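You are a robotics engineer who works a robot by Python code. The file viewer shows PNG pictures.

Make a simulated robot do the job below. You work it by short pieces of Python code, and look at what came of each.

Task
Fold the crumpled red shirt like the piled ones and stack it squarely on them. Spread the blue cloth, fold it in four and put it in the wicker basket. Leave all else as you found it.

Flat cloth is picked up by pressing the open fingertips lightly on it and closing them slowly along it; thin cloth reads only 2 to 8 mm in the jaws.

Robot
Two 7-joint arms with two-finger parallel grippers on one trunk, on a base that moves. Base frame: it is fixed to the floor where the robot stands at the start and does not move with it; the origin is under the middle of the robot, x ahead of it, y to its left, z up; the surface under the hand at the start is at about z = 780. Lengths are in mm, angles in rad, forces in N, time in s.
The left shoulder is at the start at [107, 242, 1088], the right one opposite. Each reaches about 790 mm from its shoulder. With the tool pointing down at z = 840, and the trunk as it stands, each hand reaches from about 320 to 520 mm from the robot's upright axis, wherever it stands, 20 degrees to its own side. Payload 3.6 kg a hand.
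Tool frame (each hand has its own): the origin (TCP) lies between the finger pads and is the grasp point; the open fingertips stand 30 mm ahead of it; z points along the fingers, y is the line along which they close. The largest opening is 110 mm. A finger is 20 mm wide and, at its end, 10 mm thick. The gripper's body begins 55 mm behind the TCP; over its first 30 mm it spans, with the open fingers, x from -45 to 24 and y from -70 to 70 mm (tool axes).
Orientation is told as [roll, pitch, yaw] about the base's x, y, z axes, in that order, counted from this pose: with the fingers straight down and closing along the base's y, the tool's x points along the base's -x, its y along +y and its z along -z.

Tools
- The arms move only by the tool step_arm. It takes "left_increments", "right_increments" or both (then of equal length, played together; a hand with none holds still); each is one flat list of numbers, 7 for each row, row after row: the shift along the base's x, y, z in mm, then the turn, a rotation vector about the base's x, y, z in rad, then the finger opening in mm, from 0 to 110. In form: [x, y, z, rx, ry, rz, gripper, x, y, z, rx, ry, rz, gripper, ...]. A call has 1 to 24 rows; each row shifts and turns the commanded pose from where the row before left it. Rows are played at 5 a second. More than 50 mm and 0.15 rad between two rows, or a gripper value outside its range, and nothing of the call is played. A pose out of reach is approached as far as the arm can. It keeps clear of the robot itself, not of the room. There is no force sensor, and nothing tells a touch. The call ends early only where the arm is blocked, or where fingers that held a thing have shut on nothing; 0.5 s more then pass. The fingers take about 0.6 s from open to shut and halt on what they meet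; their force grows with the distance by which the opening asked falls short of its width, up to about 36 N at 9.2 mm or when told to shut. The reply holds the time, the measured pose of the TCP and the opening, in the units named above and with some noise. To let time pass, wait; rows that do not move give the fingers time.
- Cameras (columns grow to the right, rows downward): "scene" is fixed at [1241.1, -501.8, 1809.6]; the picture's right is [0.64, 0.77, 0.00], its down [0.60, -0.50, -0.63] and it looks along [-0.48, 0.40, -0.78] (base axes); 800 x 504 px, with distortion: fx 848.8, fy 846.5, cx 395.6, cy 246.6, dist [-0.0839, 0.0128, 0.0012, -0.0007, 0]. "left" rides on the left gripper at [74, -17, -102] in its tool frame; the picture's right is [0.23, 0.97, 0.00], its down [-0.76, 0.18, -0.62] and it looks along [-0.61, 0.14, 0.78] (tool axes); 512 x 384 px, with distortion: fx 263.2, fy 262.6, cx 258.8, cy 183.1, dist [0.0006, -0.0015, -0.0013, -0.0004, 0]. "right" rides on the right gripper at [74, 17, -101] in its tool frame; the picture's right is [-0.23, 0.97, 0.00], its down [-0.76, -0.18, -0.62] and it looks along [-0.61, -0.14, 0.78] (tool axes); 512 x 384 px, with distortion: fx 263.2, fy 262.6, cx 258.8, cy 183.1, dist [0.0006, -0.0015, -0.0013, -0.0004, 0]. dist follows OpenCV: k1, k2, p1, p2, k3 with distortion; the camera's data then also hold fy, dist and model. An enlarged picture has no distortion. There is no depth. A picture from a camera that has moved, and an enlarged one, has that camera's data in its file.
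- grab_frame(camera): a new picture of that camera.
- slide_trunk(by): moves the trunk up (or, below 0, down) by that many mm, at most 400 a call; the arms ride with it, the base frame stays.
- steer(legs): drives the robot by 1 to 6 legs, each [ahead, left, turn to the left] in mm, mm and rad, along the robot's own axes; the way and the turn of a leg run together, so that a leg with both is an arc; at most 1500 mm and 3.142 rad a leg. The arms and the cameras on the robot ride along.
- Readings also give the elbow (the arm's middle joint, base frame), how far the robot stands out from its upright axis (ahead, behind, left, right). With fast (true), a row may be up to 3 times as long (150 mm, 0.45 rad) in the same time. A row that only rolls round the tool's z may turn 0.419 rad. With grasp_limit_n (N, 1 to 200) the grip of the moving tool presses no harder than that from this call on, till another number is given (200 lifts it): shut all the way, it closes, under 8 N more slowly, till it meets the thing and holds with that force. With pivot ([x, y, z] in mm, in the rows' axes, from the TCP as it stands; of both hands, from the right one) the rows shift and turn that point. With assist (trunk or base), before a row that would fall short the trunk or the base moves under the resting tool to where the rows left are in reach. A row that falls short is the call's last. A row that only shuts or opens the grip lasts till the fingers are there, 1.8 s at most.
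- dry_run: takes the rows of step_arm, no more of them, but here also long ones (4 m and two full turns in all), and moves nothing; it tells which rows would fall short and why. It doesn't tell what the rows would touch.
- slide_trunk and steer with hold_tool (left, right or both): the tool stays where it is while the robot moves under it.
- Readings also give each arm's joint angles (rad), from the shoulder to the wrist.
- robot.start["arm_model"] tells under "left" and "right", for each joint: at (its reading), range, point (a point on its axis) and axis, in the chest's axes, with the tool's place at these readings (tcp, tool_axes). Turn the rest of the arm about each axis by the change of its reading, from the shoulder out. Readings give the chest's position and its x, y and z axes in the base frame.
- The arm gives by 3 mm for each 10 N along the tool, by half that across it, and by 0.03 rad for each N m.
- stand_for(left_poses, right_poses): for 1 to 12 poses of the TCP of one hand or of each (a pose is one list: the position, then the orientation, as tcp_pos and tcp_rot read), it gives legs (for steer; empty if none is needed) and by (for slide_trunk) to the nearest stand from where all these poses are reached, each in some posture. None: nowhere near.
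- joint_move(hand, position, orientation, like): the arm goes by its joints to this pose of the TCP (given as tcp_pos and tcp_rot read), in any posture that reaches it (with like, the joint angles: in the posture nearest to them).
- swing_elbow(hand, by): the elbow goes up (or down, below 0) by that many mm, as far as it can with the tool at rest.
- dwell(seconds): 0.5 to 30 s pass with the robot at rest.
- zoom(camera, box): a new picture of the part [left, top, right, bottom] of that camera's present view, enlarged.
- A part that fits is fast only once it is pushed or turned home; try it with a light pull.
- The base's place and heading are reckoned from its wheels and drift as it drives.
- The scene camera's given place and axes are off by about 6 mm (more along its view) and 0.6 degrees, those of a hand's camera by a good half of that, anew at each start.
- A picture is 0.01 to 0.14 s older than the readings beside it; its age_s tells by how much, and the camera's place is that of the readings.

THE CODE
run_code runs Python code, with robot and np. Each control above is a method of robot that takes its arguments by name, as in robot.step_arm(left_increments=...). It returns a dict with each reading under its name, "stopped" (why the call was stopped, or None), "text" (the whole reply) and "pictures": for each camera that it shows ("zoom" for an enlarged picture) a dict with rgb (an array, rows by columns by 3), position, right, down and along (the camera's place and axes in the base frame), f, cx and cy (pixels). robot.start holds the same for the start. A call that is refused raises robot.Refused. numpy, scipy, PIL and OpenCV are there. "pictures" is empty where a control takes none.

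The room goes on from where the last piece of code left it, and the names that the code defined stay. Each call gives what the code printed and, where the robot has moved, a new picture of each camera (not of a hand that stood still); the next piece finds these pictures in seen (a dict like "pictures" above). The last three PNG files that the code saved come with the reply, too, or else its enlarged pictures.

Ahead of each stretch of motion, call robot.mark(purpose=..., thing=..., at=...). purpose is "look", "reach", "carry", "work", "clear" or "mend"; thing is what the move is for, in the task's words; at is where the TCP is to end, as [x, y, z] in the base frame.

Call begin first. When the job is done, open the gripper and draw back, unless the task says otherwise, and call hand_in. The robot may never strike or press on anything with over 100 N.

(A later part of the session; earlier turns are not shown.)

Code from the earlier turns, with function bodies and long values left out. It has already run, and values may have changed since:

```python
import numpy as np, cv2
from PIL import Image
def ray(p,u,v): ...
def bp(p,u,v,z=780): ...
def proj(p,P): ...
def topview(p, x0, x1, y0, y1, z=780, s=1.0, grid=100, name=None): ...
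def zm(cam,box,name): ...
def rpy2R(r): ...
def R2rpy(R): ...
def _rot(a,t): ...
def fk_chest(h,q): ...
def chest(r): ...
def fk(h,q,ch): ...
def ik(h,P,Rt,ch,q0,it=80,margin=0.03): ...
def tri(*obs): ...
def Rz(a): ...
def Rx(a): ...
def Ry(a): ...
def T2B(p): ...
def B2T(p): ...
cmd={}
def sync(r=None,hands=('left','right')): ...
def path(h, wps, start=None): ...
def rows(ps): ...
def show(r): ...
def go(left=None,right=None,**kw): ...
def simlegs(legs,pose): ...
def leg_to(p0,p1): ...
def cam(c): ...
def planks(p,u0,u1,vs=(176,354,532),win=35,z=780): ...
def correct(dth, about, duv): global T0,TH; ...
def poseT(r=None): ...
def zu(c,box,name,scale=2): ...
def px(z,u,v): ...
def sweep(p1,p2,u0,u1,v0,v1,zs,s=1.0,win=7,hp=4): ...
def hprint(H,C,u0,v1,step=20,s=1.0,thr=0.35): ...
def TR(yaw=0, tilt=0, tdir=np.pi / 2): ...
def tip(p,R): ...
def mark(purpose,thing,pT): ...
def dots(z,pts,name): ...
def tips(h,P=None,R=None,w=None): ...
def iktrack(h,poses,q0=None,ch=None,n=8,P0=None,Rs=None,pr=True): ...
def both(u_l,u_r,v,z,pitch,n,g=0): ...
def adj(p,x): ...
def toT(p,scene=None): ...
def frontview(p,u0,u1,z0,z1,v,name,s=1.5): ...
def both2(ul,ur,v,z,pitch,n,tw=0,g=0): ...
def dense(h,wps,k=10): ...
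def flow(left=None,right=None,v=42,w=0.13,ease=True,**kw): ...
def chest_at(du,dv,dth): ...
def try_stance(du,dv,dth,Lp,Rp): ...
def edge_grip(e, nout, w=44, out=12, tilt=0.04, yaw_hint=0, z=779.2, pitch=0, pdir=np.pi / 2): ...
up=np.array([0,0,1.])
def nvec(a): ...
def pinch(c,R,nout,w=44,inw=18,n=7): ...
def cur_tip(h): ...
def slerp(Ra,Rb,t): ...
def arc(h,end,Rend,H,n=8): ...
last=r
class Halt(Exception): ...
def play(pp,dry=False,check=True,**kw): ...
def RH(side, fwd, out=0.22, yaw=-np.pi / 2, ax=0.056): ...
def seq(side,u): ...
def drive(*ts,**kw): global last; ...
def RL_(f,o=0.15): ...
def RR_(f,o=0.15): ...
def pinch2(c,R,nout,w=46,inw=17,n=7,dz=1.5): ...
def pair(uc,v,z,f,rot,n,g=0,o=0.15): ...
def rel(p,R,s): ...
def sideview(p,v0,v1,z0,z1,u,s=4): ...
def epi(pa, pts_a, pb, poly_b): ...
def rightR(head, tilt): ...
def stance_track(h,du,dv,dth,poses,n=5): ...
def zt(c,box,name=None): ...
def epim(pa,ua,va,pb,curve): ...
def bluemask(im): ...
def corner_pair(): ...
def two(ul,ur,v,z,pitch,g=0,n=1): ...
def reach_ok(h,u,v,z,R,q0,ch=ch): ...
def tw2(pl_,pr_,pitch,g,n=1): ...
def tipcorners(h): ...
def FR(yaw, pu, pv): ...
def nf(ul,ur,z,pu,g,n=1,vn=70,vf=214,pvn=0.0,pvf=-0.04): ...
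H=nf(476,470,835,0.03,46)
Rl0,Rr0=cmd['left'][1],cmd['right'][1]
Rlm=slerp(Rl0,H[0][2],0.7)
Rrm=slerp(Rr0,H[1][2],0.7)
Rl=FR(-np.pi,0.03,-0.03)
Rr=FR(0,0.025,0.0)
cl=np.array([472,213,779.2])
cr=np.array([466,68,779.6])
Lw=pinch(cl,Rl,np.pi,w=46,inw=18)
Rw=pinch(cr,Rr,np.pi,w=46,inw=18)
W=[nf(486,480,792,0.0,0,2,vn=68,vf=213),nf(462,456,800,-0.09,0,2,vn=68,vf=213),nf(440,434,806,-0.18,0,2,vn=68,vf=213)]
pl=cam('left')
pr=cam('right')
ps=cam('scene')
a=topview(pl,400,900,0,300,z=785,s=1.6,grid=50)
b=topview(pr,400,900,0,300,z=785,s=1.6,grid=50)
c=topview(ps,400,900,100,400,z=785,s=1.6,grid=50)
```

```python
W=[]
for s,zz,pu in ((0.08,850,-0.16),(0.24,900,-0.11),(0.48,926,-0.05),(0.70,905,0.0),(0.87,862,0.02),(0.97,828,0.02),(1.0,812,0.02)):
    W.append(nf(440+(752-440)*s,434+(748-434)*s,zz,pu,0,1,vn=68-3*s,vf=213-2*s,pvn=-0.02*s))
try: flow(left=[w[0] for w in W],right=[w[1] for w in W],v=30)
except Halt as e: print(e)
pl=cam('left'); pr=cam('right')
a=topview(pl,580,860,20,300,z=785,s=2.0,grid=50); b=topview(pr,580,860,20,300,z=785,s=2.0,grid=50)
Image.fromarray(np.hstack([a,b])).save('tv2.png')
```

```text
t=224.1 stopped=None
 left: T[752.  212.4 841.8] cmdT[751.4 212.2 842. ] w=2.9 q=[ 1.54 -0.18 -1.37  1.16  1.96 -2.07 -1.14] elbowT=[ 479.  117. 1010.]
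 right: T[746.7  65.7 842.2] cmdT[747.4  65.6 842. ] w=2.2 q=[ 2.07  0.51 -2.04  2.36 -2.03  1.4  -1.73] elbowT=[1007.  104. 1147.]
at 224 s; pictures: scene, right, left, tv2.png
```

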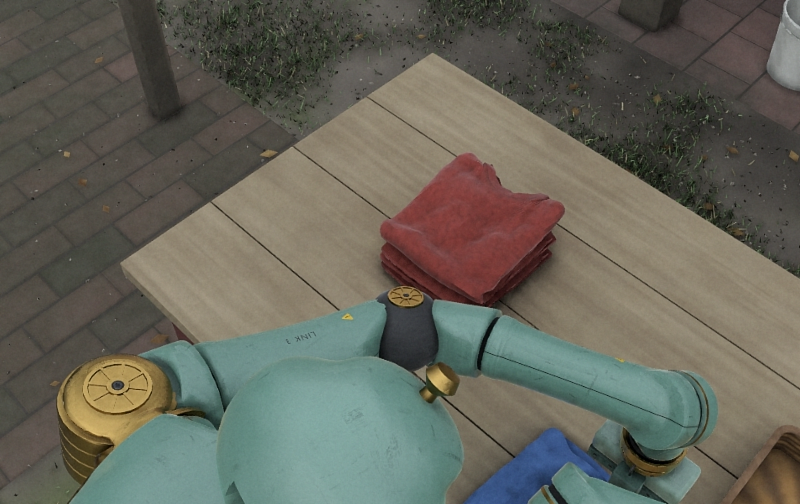

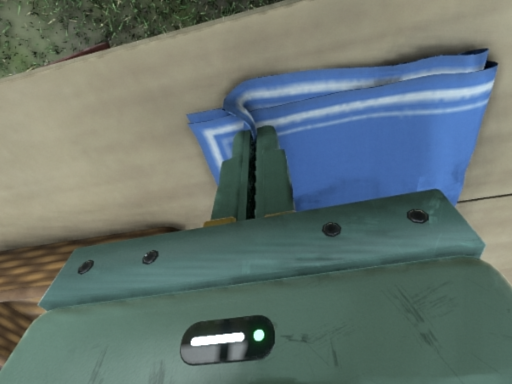

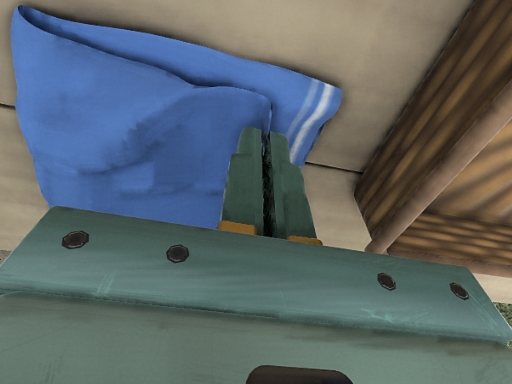

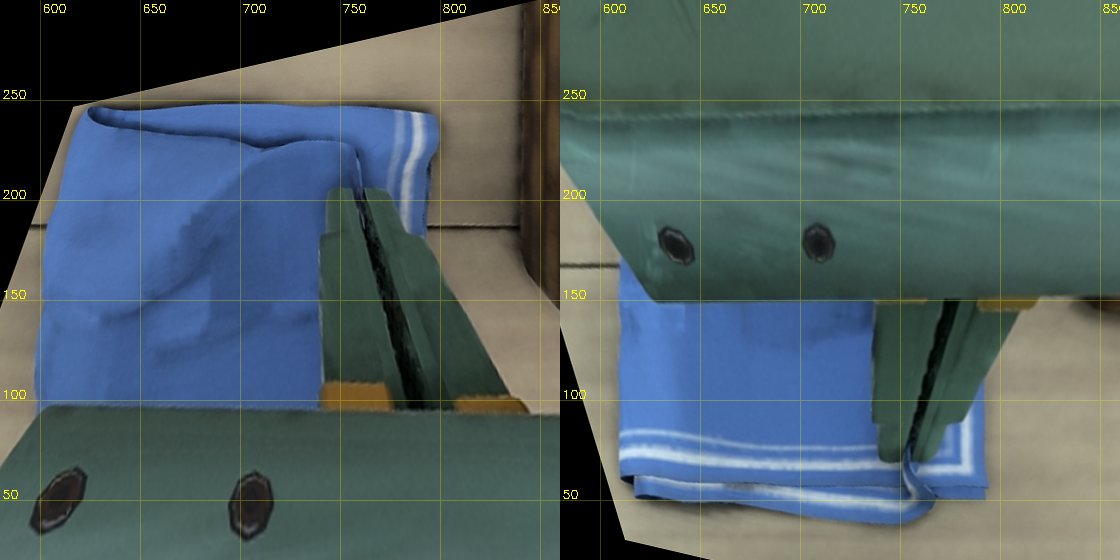

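```python
kw=dict(vn=76,vf=217,pvn=-0.02,pvf=-0.03)
W=[nf(763,761,803,0.02,0,1,**kw),nf(767,766,795,0.02,0,1,**kw),nf(768,767,796,0.03,22,2,**kw),nf(794,794,797,0.1,22,3,**kw),
   nf(792,792,820,0.1,30,1,**kw),nf(775,775,855,0.08,42,1,**kw),nf(745,745,880,0.06,50,1,**kw),nf(715,715,890,0.05,50,1,**kw)]
mark('clear','blue cloth',[715,76,920])
try: go(left=[w[0] for w in W],right=[w[1] for w in W])
except Halt as e: print(e)
pl=cam('left'); pr=cam('right')
a=topview(pl,580,860,20,300,z=790,s=2.0,grid=50); b=topview(pr,580,860,20,300,z=790,s=2.0,grid=50)
Image.fromarray(np.hstack([a,b])).save('tv2.png')
```

```text
t=227.5 stopped=None
 left: T[712.  218.6 920.1] cmdT[713.5 217.9 919.9] w=49.8 q=[ 1.68 -0.04 -1.31  1.35  2.18 -2.18 -1.02] elbowT=[ 433.  134. 1052.]
 right: T[712.6  76.1 919.6] cmdT[713.5  76.6 920. ] w=49.9 q=[ 2.22  0.42 -1.87  2.26 -1.78  1.53 -1.84] elbowT=[ 978.  101. 1197.]
at 227 s; pictures: scene, right, left, tv2.png
```

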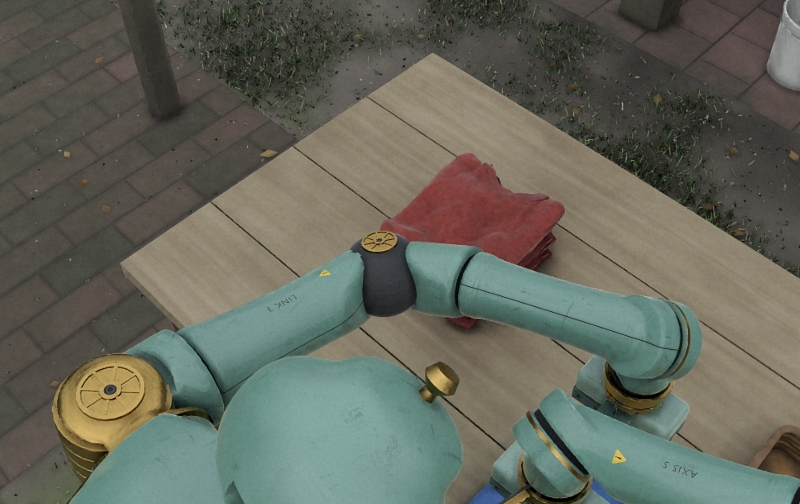

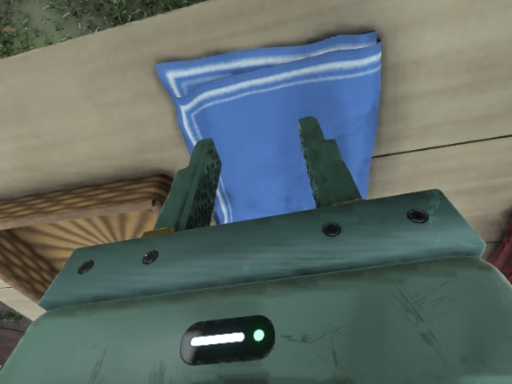

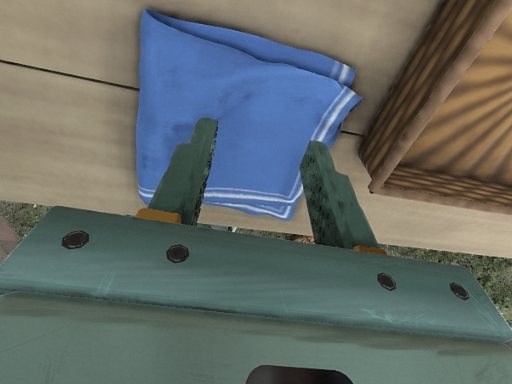

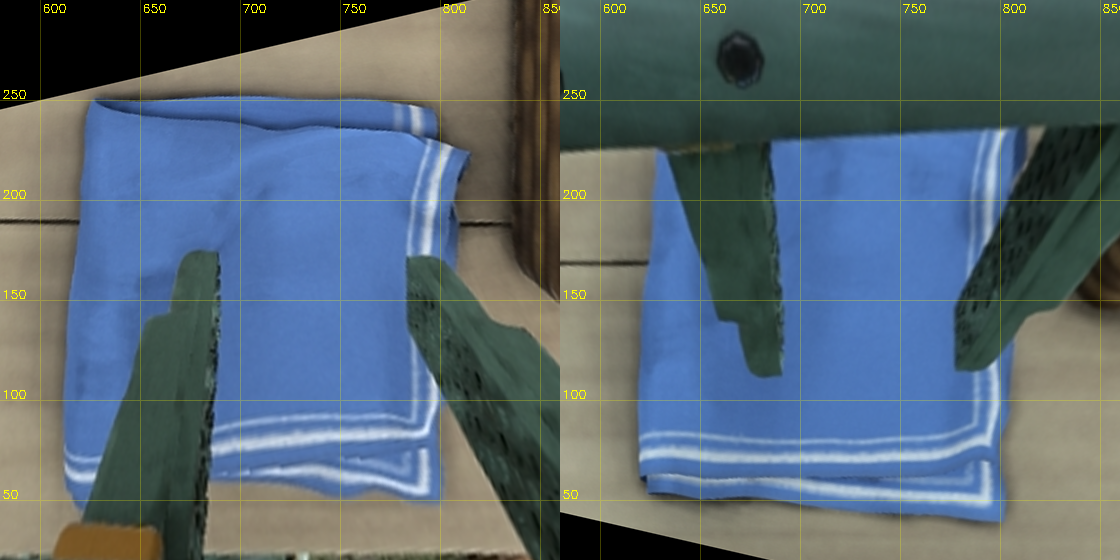

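```python
zr=zu('right',[140,20,400,215],'zr.png',2)
zl=zu('left',[115,0,385,225],'zl.png',2)
```

```text
at 227 s; pictures: zr.png, zl.png
```

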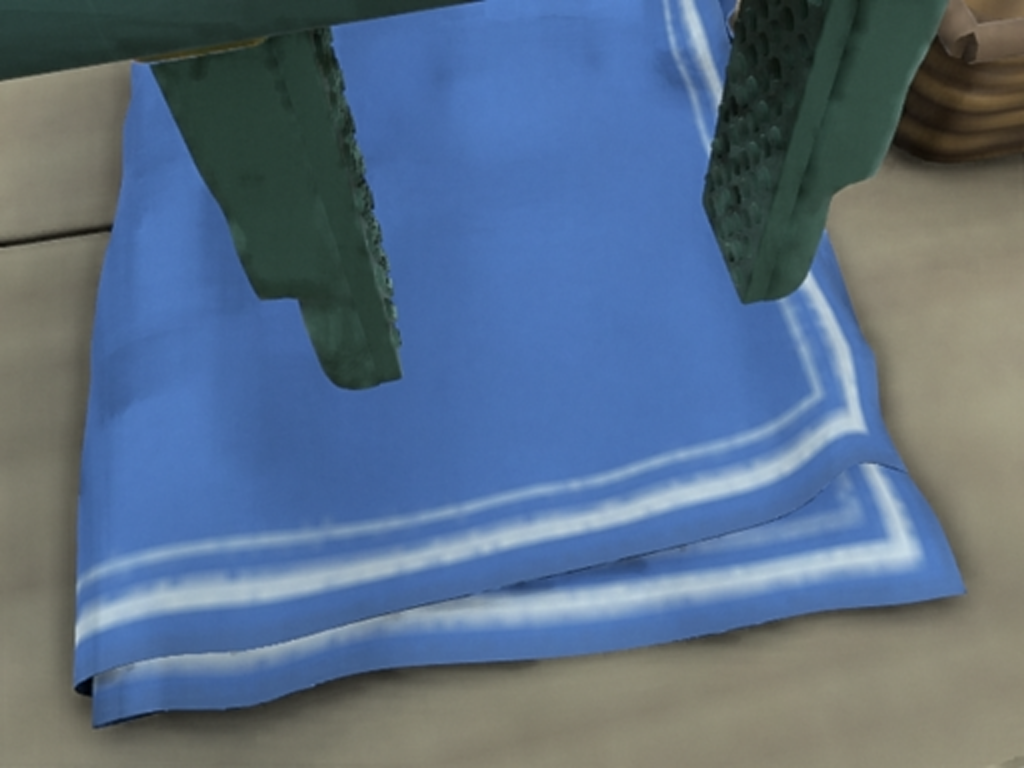

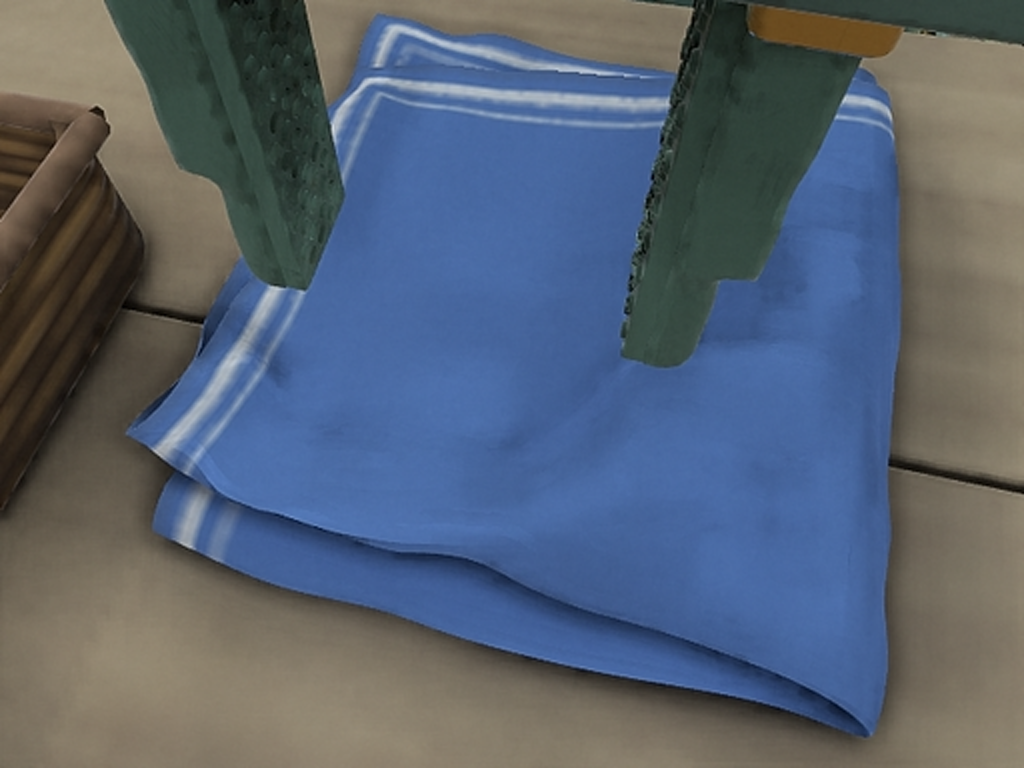

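```python
Rl=FR(-np.pi,0.07,-0.03); Rr=FR(0,0.07,-0.02)
w=44
cl=np.array([620-10+w/2,227,781.0]); cr=np.array([619-10+w/2,78,781.8])
def pin3(c,R):
    return [(2,tip(c+np.array([22,0,88]),R),R,w),(1,tip(c+np.array([4,0,60]),R),R,w),(1,tip(c+up*34,R),R,w),(1,tip(c+up*14,R),R,w),(2,tip(c,R),R,w),(7,tip(c+np.array([16,0,-0.5]),R),R,0),(1,None,None,0)]
mark('reach','blue cloth',[648,78,811])
try: go(left=pin3(cl,Rl),right=pin3(cr,Rr))
except Halt as e: print(e)
zr=zu('right',[170,60,330,200],'zr.png',2)
zl=zu('left',[180,60,340,200],'zl.png',2)
```

```text
t=231.5 stopped=None
 left: T[644.9 227.8 810.5] cmdT[645.9 227.9 810.4] w=12.4 q=[ 1.39  0.16 -1.28  1.49  1.88 -2.08 -1.2 ] elbowT=[371. 113. 966.]
 right: T[644.3  78.5 812.3] cmdT[644.9  78.6 811.2] w=13.8 q=[ 1.99  0.11 -2.01  2.03 -1.95  1.39 -1.67] elbowT=[ 887.  136. 1129.]
at 231 s; pictures: scene, right, left, zr.png, zl.png
```

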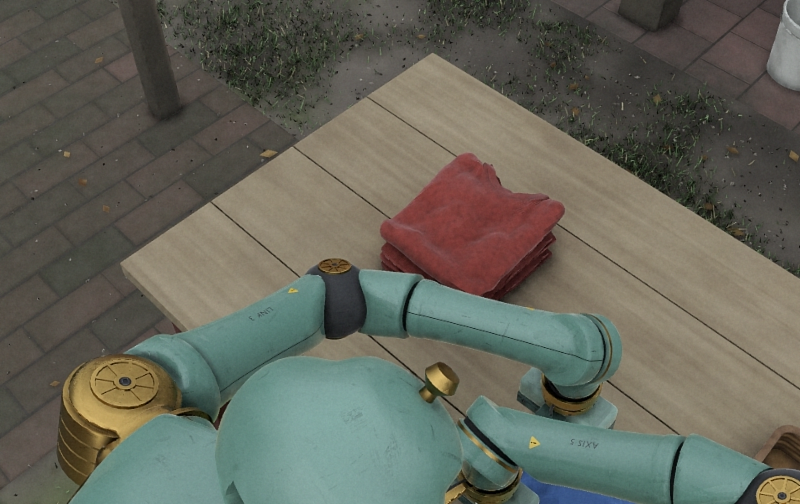

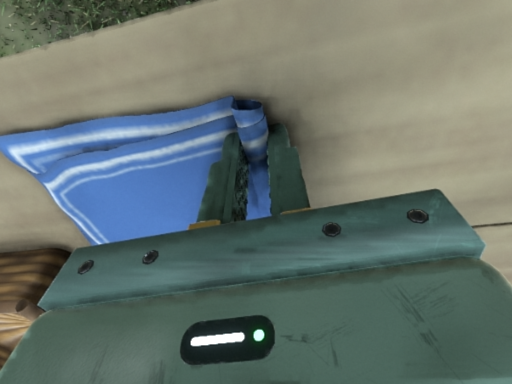

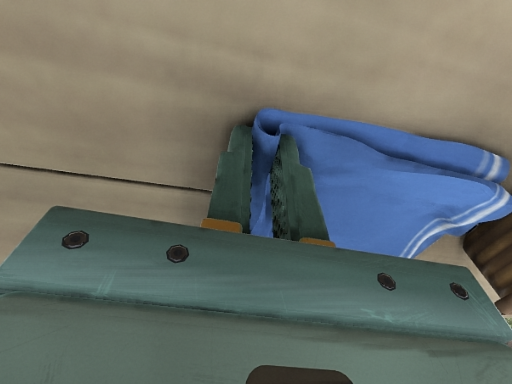

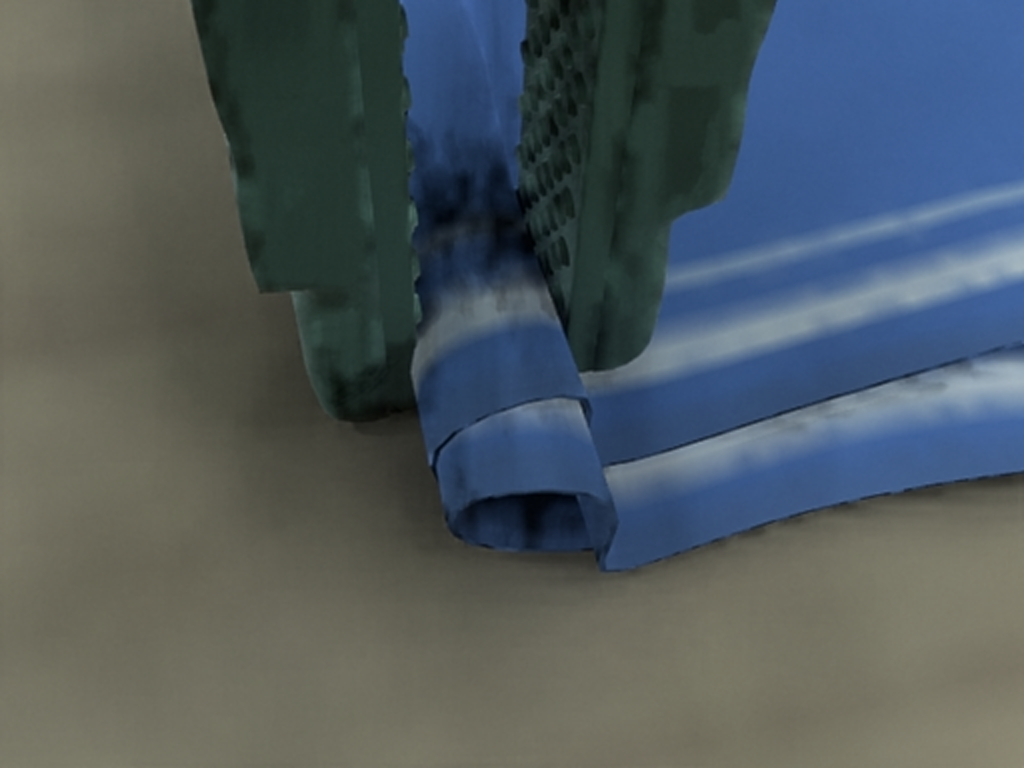

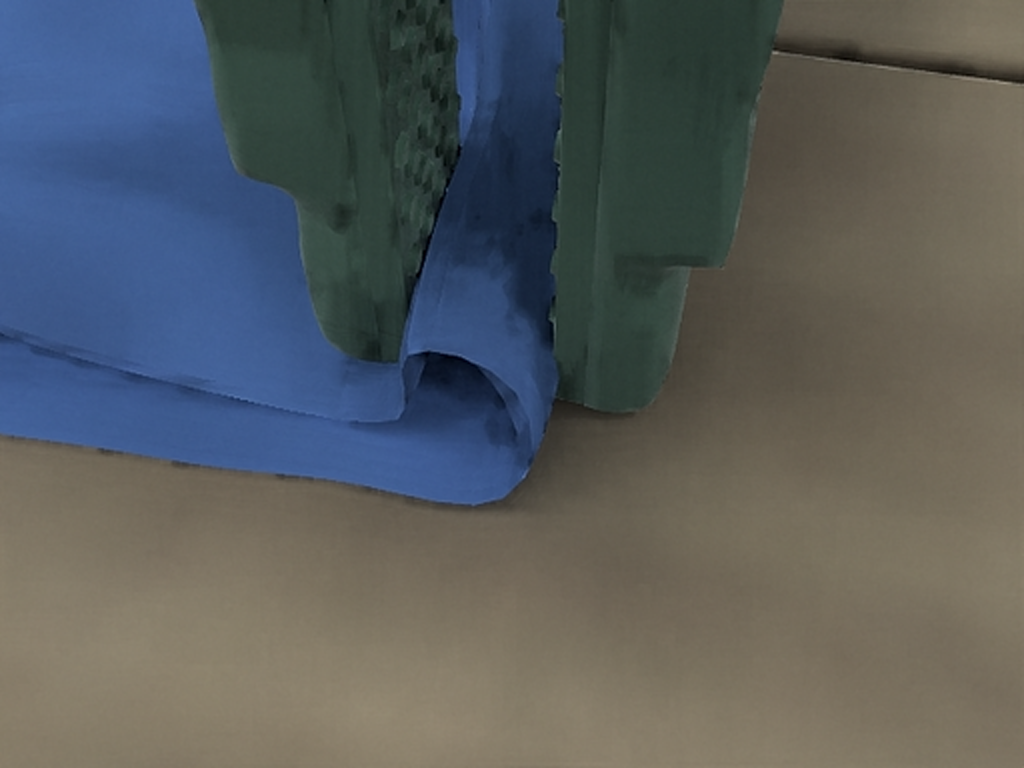

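```python
kw=dict(vn=78,vf=227,pvn=-0.02,pvf=-0.03)
W=[nf(650,649,793,0.07,0,2,**kw),nf(662,661,840,0.07,0,2,**kw)]
mark('carry','blue cloth',[925,211,830])
try: go(left=[w[0] for w in W],right=[w[1] for w in W])
except Halt as e: print(e)
zr=zu('right',[170,60,330,200],'zr.png',2)
zl=zu('left',[180,60,340,200],'zl.png',2)
```

```text
t=233.0 stopped=None
 left: T[658.9 228.  870.3] cmdT[659.9 227.9 869.9] w=2.8 q=[ 1.53  0.13 -1.29  1.49  2.06 -2.14 -1.1 ] elbowT=[ 381.  128. 1008.]
 right: T[658.3  78.  870.3] cmdT[658.9  78.6 869.9] w=13.7 q=[ 2.11  0.19 -1.92  2.11 -1.84  1.47 -1.73] elbowT=[ 909.  126. 1168.]
at 233 s; pictures: scene, right, left, zr.png, zl.png
```

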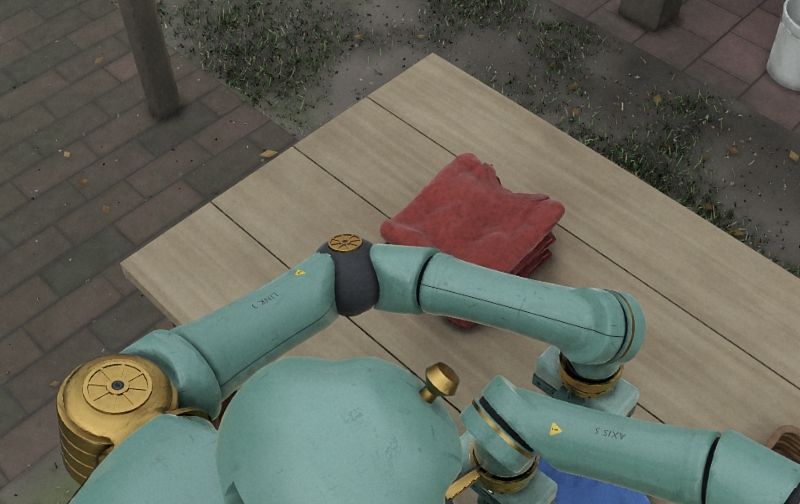

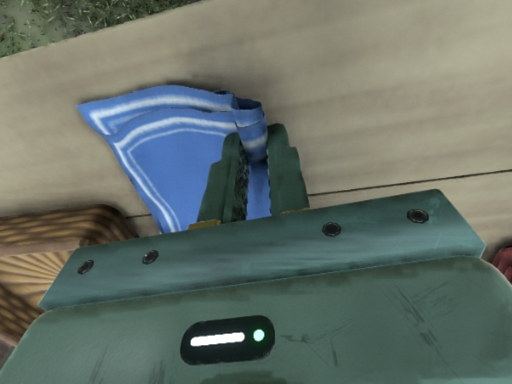

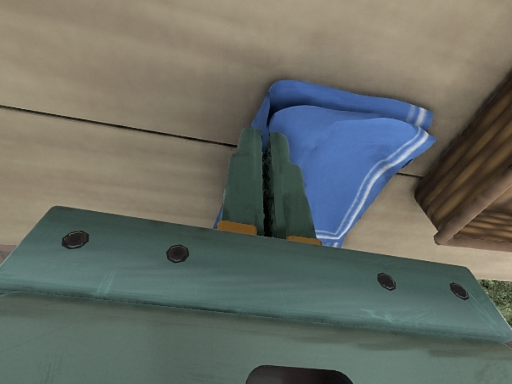

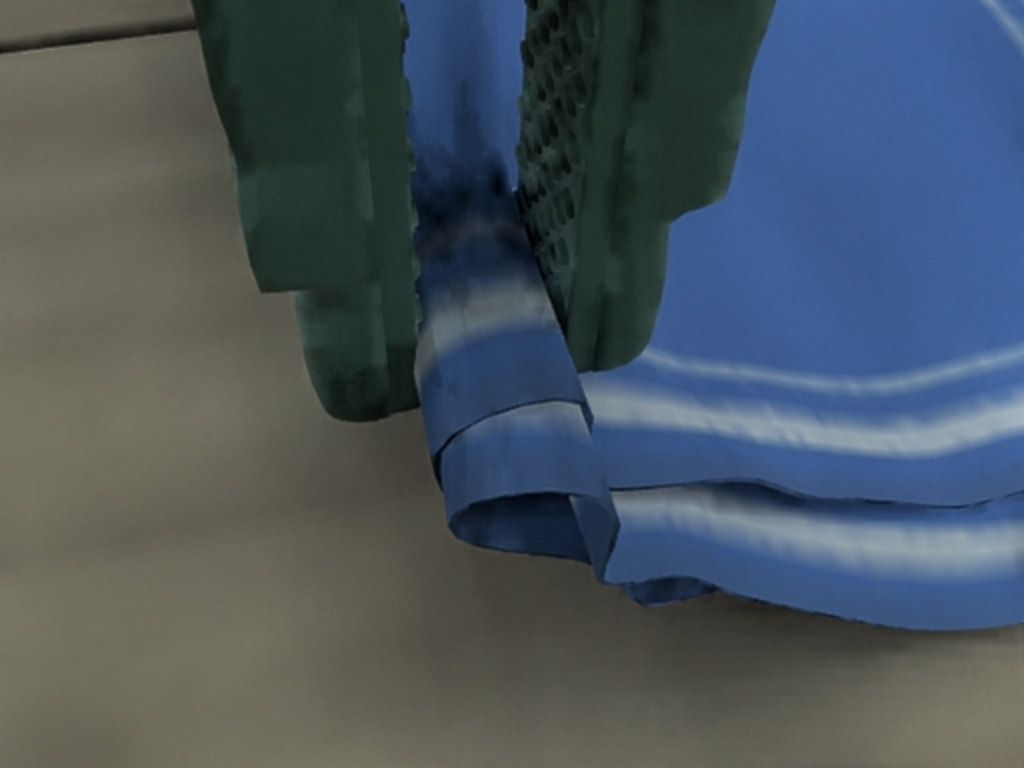

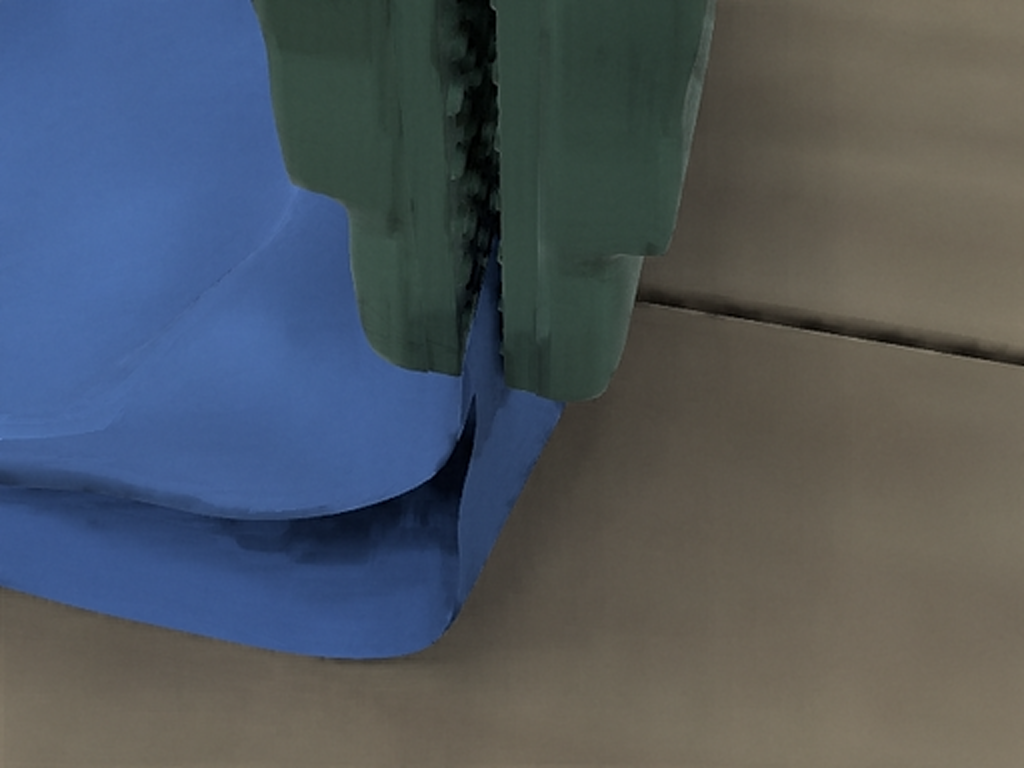

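```python
pT=poseT(); print(pT)
kb=dict(vn=211,vf=360,pvn=-0.0,pvf=0.05)
Wb=[nf(1085,1085,1000,0.25,0,**kb),nf(1075,1075,945,0.25,0,**kb),nf(925,925,800,0.15,0,**kb),nf(900,900,800,0.0,22,**kb)]
for (u,v,th) in [(1040,-284,np.pi/2),(1010,-280,np.pi/2),(980,-284,1.4),(950,-284,1.3)]:
    L=stance_track('left',u-pT[0],v-pT[1],th-pT[2],[(w[0][1],w[0][2]) for w in Wb])
    Rr_=stance_track('right',u-pT[0],v-pT[1],th-pT[2],[(w[1][1],w[1][2]) for w in Wb])
    print((u,v,th)); print('  L',[(a,b,q[3]) for a,b,q in L]); print('  R',[(a,b,q[3]) for a,b,q in Rr_])
```

```text
[ 635.69180721 -283.78123919    1.573     ]
(1040, -284, 1.5707963267948966)
  L [(True, 0.26, np.float64(0.67)), (True, 0.34, np.float64(0.83)), (True, 0.71, np.float64(1.14)), (True, 0.7, np.float64(1.13))]
  R [(True, 0.45, np.float64(1.5)), (True, 0.47, np.float64(1.54)), (True, 0.03, np.float64(1.01)), (True, 0.08, np.float64(1.05))]
(1010, -280, 1.5707963267948966)
  L [(True, 0.15, np.float64(0.52)), (True, 0.25, np.float64(0.72)), (True, 0.65, np.float64(1.13)), (True, 0.65, np.float64(1.11))]
  R [(True, 0.46, np.float64(1.6)), (True, 0.55, np.float64(1.64)), (True, 0.15, np.float64(1.19)), (True, 0.19, np.float64(1.22))]
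(980, -284, 1.4)
  L [(True, 0.43, np.float64(0.88)), (True, 0.5, np.float64(1.01)), (True, 0.88, np.float64(1.34)), (True, 0.77, np.float64(1.33))]
  R [(True, 0.29, np.float64(1.42)), (True, 0.39, np.float64(1.46)), (True, 0.03, np.float64(1.0)), (True, 0.07, np.float64(1.04))]
(950, -284, 1.3)
  L [(True, 0.54, np.float64(0.98)), (True, 0.6, np.float64(1.1)), (True, 0.9, np.float64(1.44)), (True, 0.77, np.float64(1.42))]
  R [(True, 0.18, np.float64(1.34)), (True, 0.31, np.float64(1.39)), (False, 0.03, np.float64(1.04)), (False, 0.03, np.float64(1.02))]
at 233 s; pictures: none, as the robot has not moved
```

```python
kw=dict(vn=82,vf=231,pvn=-0.02,pvf=-0.02)
W=[nf(685,684,900,0.1,0,**kw),nf(698,698,965,0.14,0,vn=95,vf=244,pvn=0,pvf=0),nf(700,700,1030,0.18,0,vn=125,vf=274,pvn=0.03,pvf=0.03)]
try:
    flow(left=[w[0] for w in W],right=[w[1] for w in W],v=30)
except Halt as e: print(e)
```

```text
t=235.0 stopped=None
 left: T[ 694.3  273.8 1059.5] cmdT[ 694.6  273.1 1059.5] w=2.9 q=[ 1.93 -0.03 -1.17  1.11  2.37 -2.27 -1.16] elbowT=[ 431.  133. 1135.]
 right: T[ 694.   123.9 1059.9] cmdT[ 694.6  124.1 1059.5] w=13.7 q=[ 2.54  0.3  -1.8   1.9  -1.57  1.89 -2.28] elbowT=[ 942.   61. 1285.]
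at 235 s; pictures: scene, right, left
```

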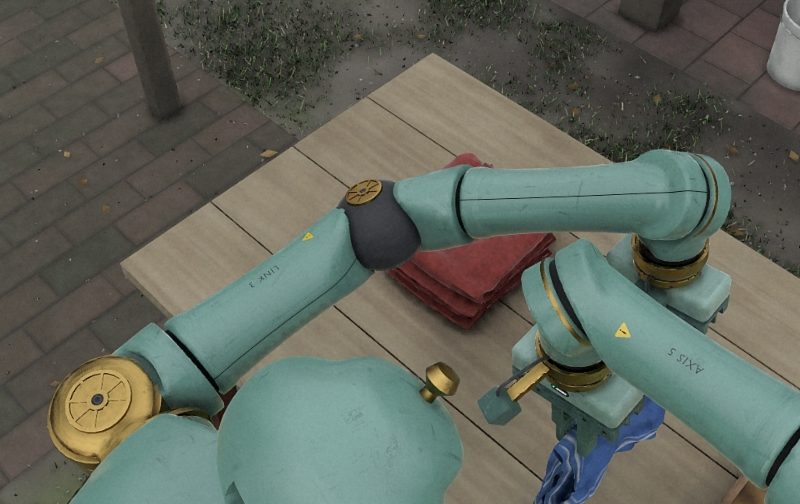

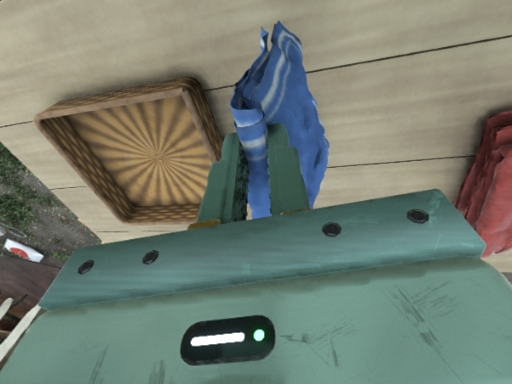

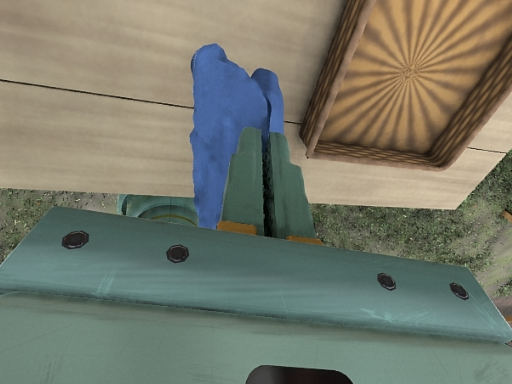

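```python
pl=cam('left'); pr=cam('right')
a=topview(pl,500,1700,-900,200,z=0,s=0.45,grid=200)
b=topview(pr,780,1200,100,500,z=832,s=1.2375,grid=50)
c=topview(pl,780,1200,100,500,z=832,s=1.2375,grid=50)
n=min(a.shape[0],b.shape[0])
Image.fromarray(np.hstack([a[:n],b[:n],c[:n]])).save('tv2.png')
print(last['stands out'])
```

```text
[650.0, 320.0, 300.0, 370.0]
at 236 s; pictures: tv2.png
```

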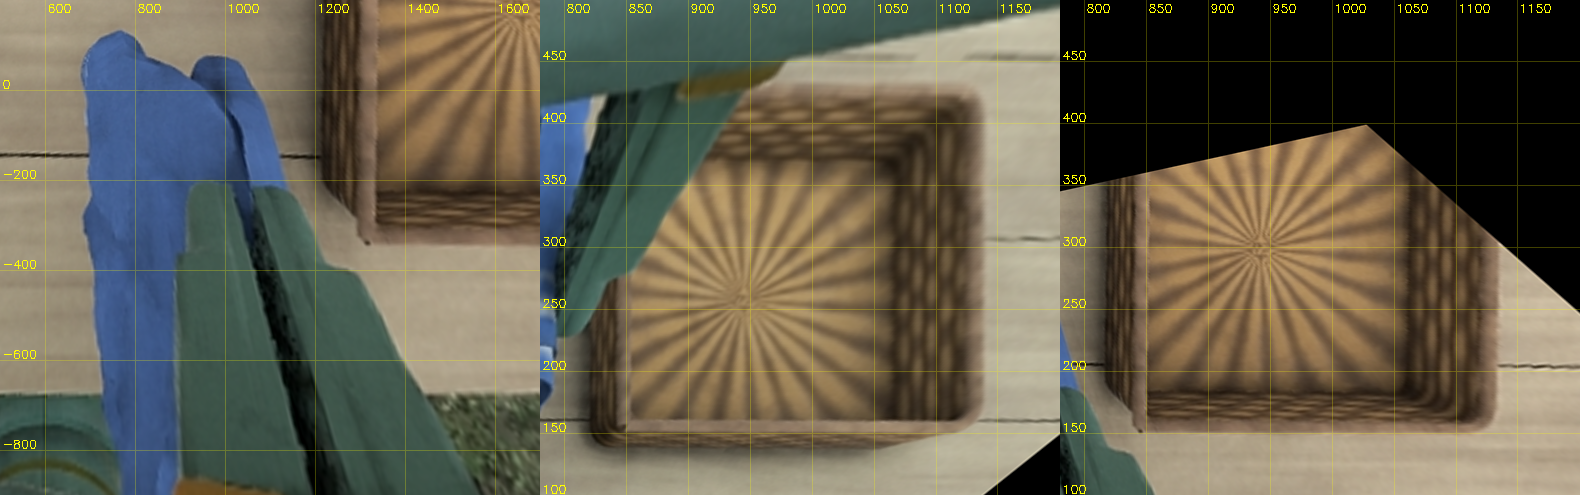

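```python
drive((1022,-282,np.pi/2))
r=robot.dwell(seconds=0.8)
pl=cam('left'); pr=cam('right')
print(cur_tip('left'),cur_tip('right'),r['left_gripper_width'],r['right_gripper_width'])
b=topview(pr,780,1200,100,500,z=832,s=1.25,grid=50)
c=topview(pl,780,1200,100,500,z=832,s=1.25,grid=50)
Image.fromarray(np.hstack([b,c])).save('tv2.png')
```

```text
drive None [1017.969 -278.427    1.582] []
[1073.5506308   277.25066105 1030.28557991] [1075.23728309  127.97738876 1030.2027655 ] 2.9 13.7
at 240 s; pictures: scene, right, left, tv2.png
```

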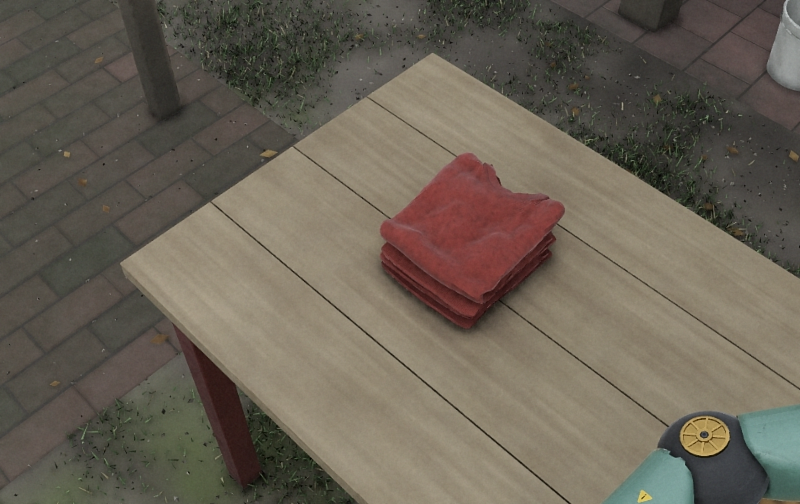

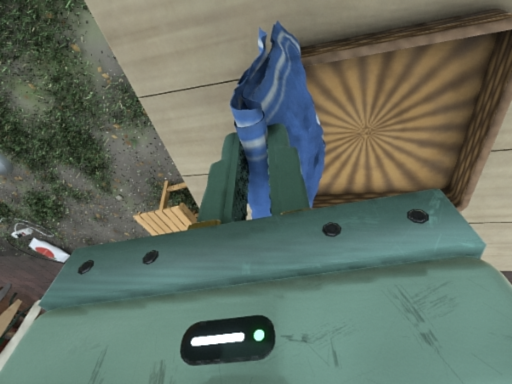

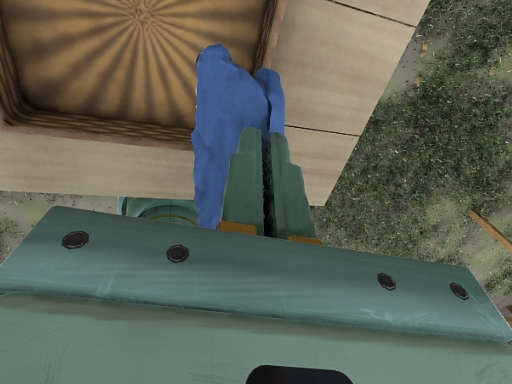

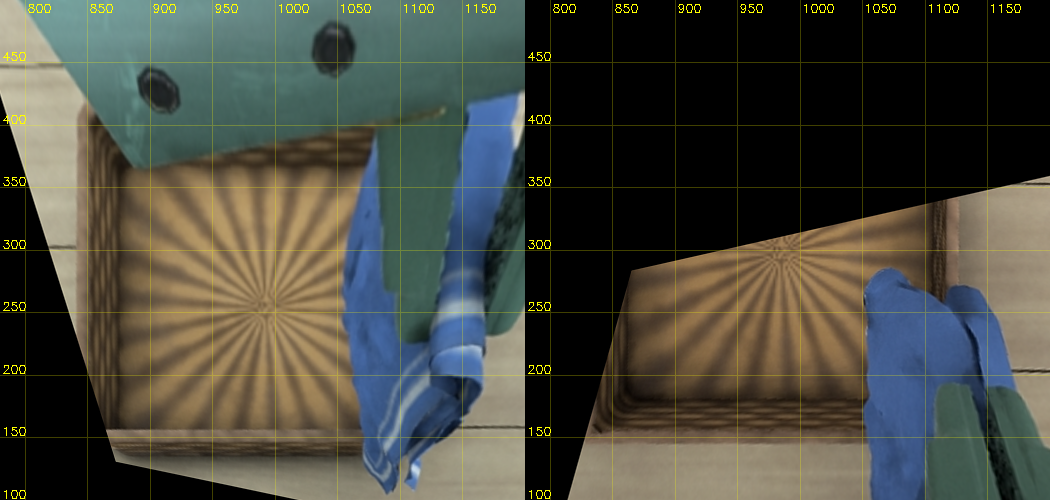

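```python
for z in (860,880):
    print(z,'R lower',bp(pr,279,22,z).round(),'R upper',bp(pr,262,27,z).round(),'R mid lower edge',bp(pr,327,150,z).round(),'L lower',bp(pl,205,45,z).round(),bp(pl,192,135,z).round(),'L upper',bp(pl,263,70,z).round())
zr=zu('right',[200,10,360,220],'zr.png',2)
zl=zu('left',[160,30,320,230],'zl.png',2)
```

```text
860 R lower [1079.  102.  860.] R upper [1096.  103.  860.] R mid lower edge [1043.  259.  860.] L lower [1047.  289.  860.] [1043.  185.  860.] L upper [1112.  276.  860.]
880 R lower [1076.   99.  880.] R upper [1092.  100.  880.] R mid lower edge [1042.  244.  880.] L lower [1046.  293.  880.] [1042.  196.  880.] L upper [1107.  281.  880.]
at 241 s; pictures: zr.png, zl.png
```

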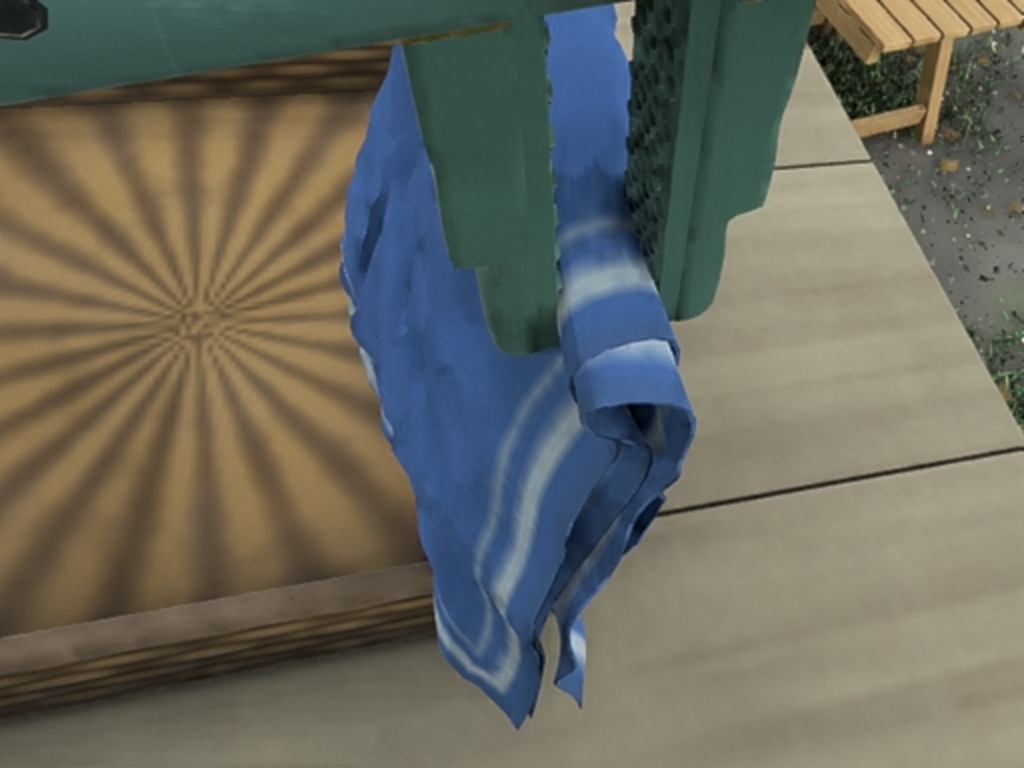

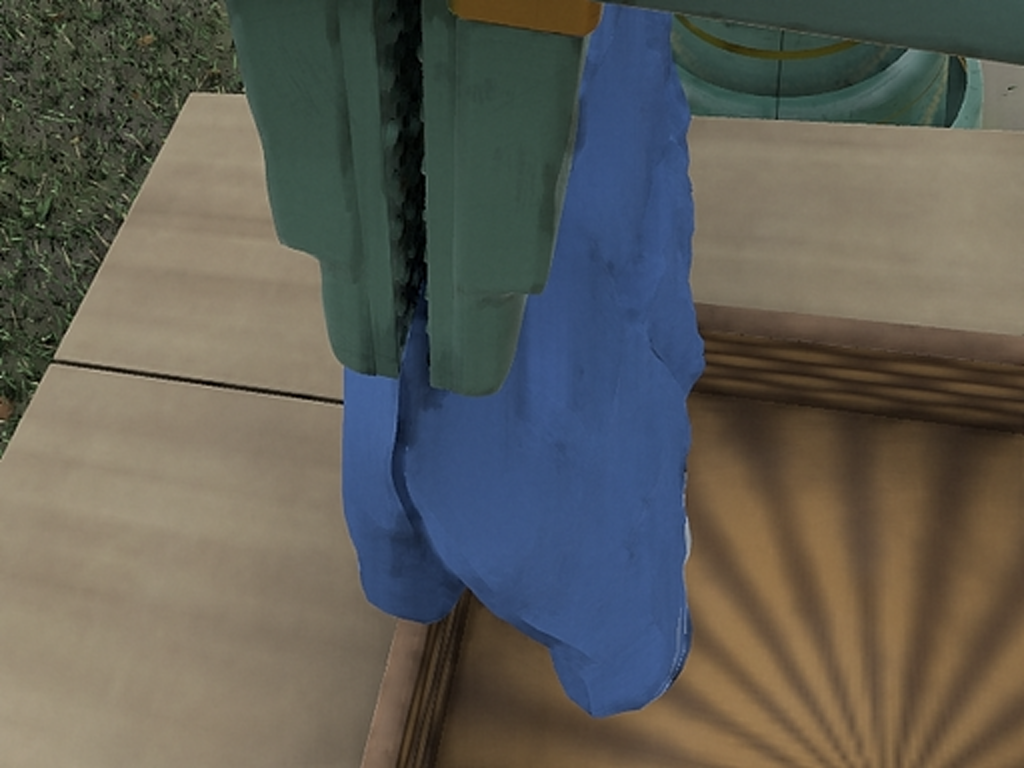

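```python
kb=dict(vn=213,vf=362,pvn=0.03,pvf=0.05)
W=[nf(1088,1088,1022,0.22,0,vn=185,vf=334,pvn=0.03,pvf=0.04),nf(1096,1096,1000,0.25,0,**kb),nf(1096,1096,965,0.25,0,**kb),nf(1080,1080,938,0.25,0,**kb),
   nf(1000,1000,866,0.2,0,**kb),nf(945,945,820,0.14,0,**kb),nf(922,922,802,0.1,0,**kb)]
mark('carry','blue cloth',[919,212,832])
try: flow(left=[w[0] for w in W],right=[w[1] for w in W],v=22)
except Halt as e: print(e)
pl=cam('left'); pr=cam('right')
b=topview(pr,820,1150,130,440,z=792,s=1.7,grid=50)
c=topview(pl,820,1150,130,440,z=792,s=1.7,grid=50)
Image.fromarray(np.hstack([b,c])).save('tv2.png')
```

```text
t=244.6 stopped=None
 left: T[919.3 359.9 831.8] cmdT[919.  360.5 831.8] w=3.0 q=[ 1.49  0.24 -1.18  1.09  1.81 -1.93 -1.76] elbowT=[723. 122. 999.]
 right: T[919.6 212.  832.2] cmdT[919.  212.1 831.8] w=13.7 q=[ 1.95 -0.21 -1.98  1.24 -1.79  1.55 -2.19] elbowT=[1162.  128. 1116.]
at 245 s; pictures: scene, right, left, tv2.png
```

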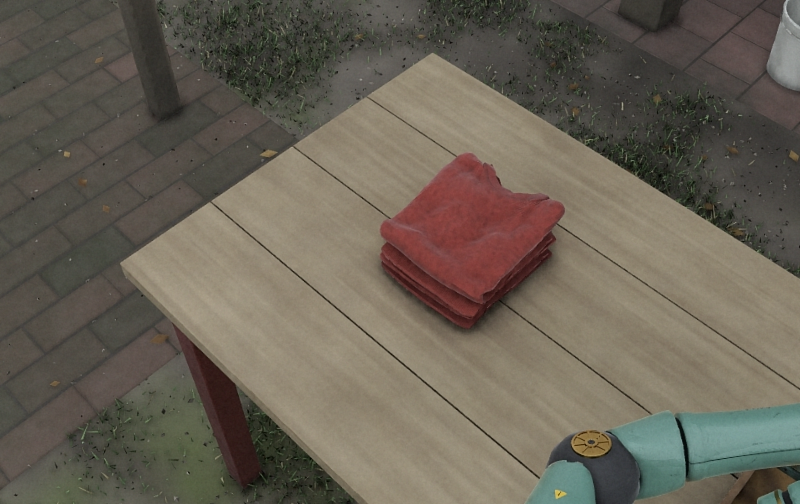

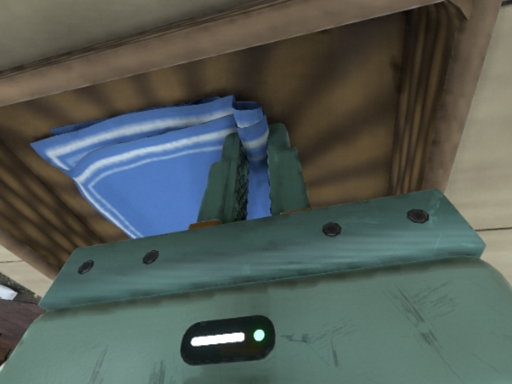

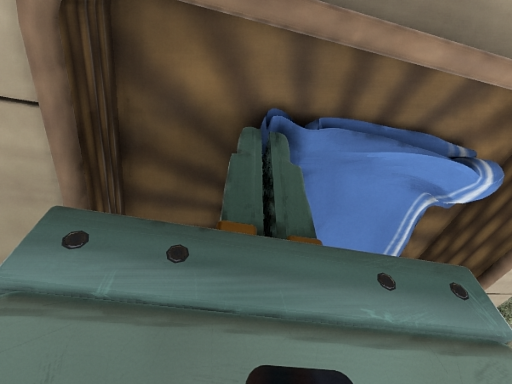

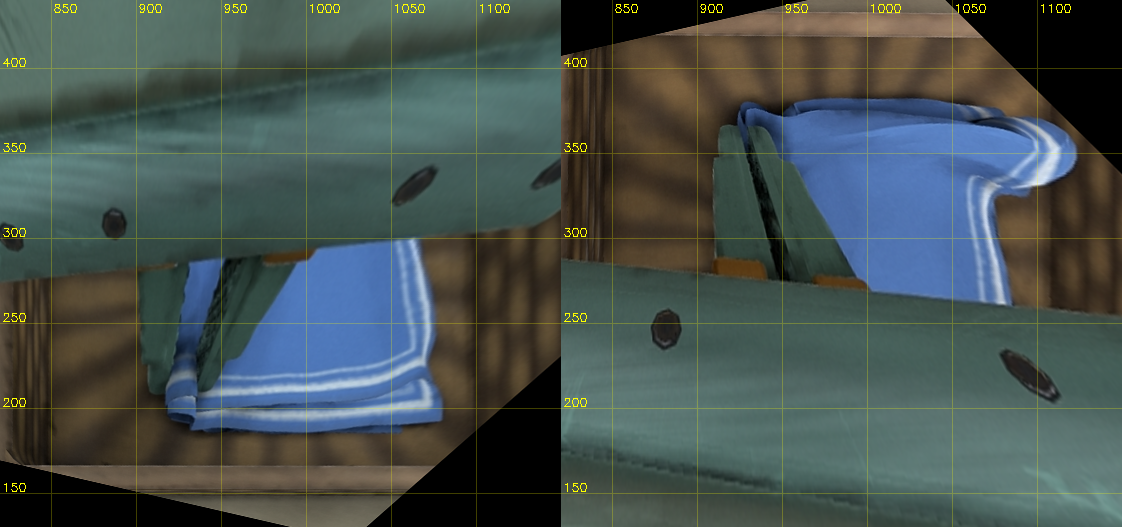

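```python
zl=zu('left',[250,70,512,266],'zl.png',2)
zr=zu('right',[20,70,280,265],'zr.png',2)
```

```text
at 245 s; pictures: zl.png, zr.png
```

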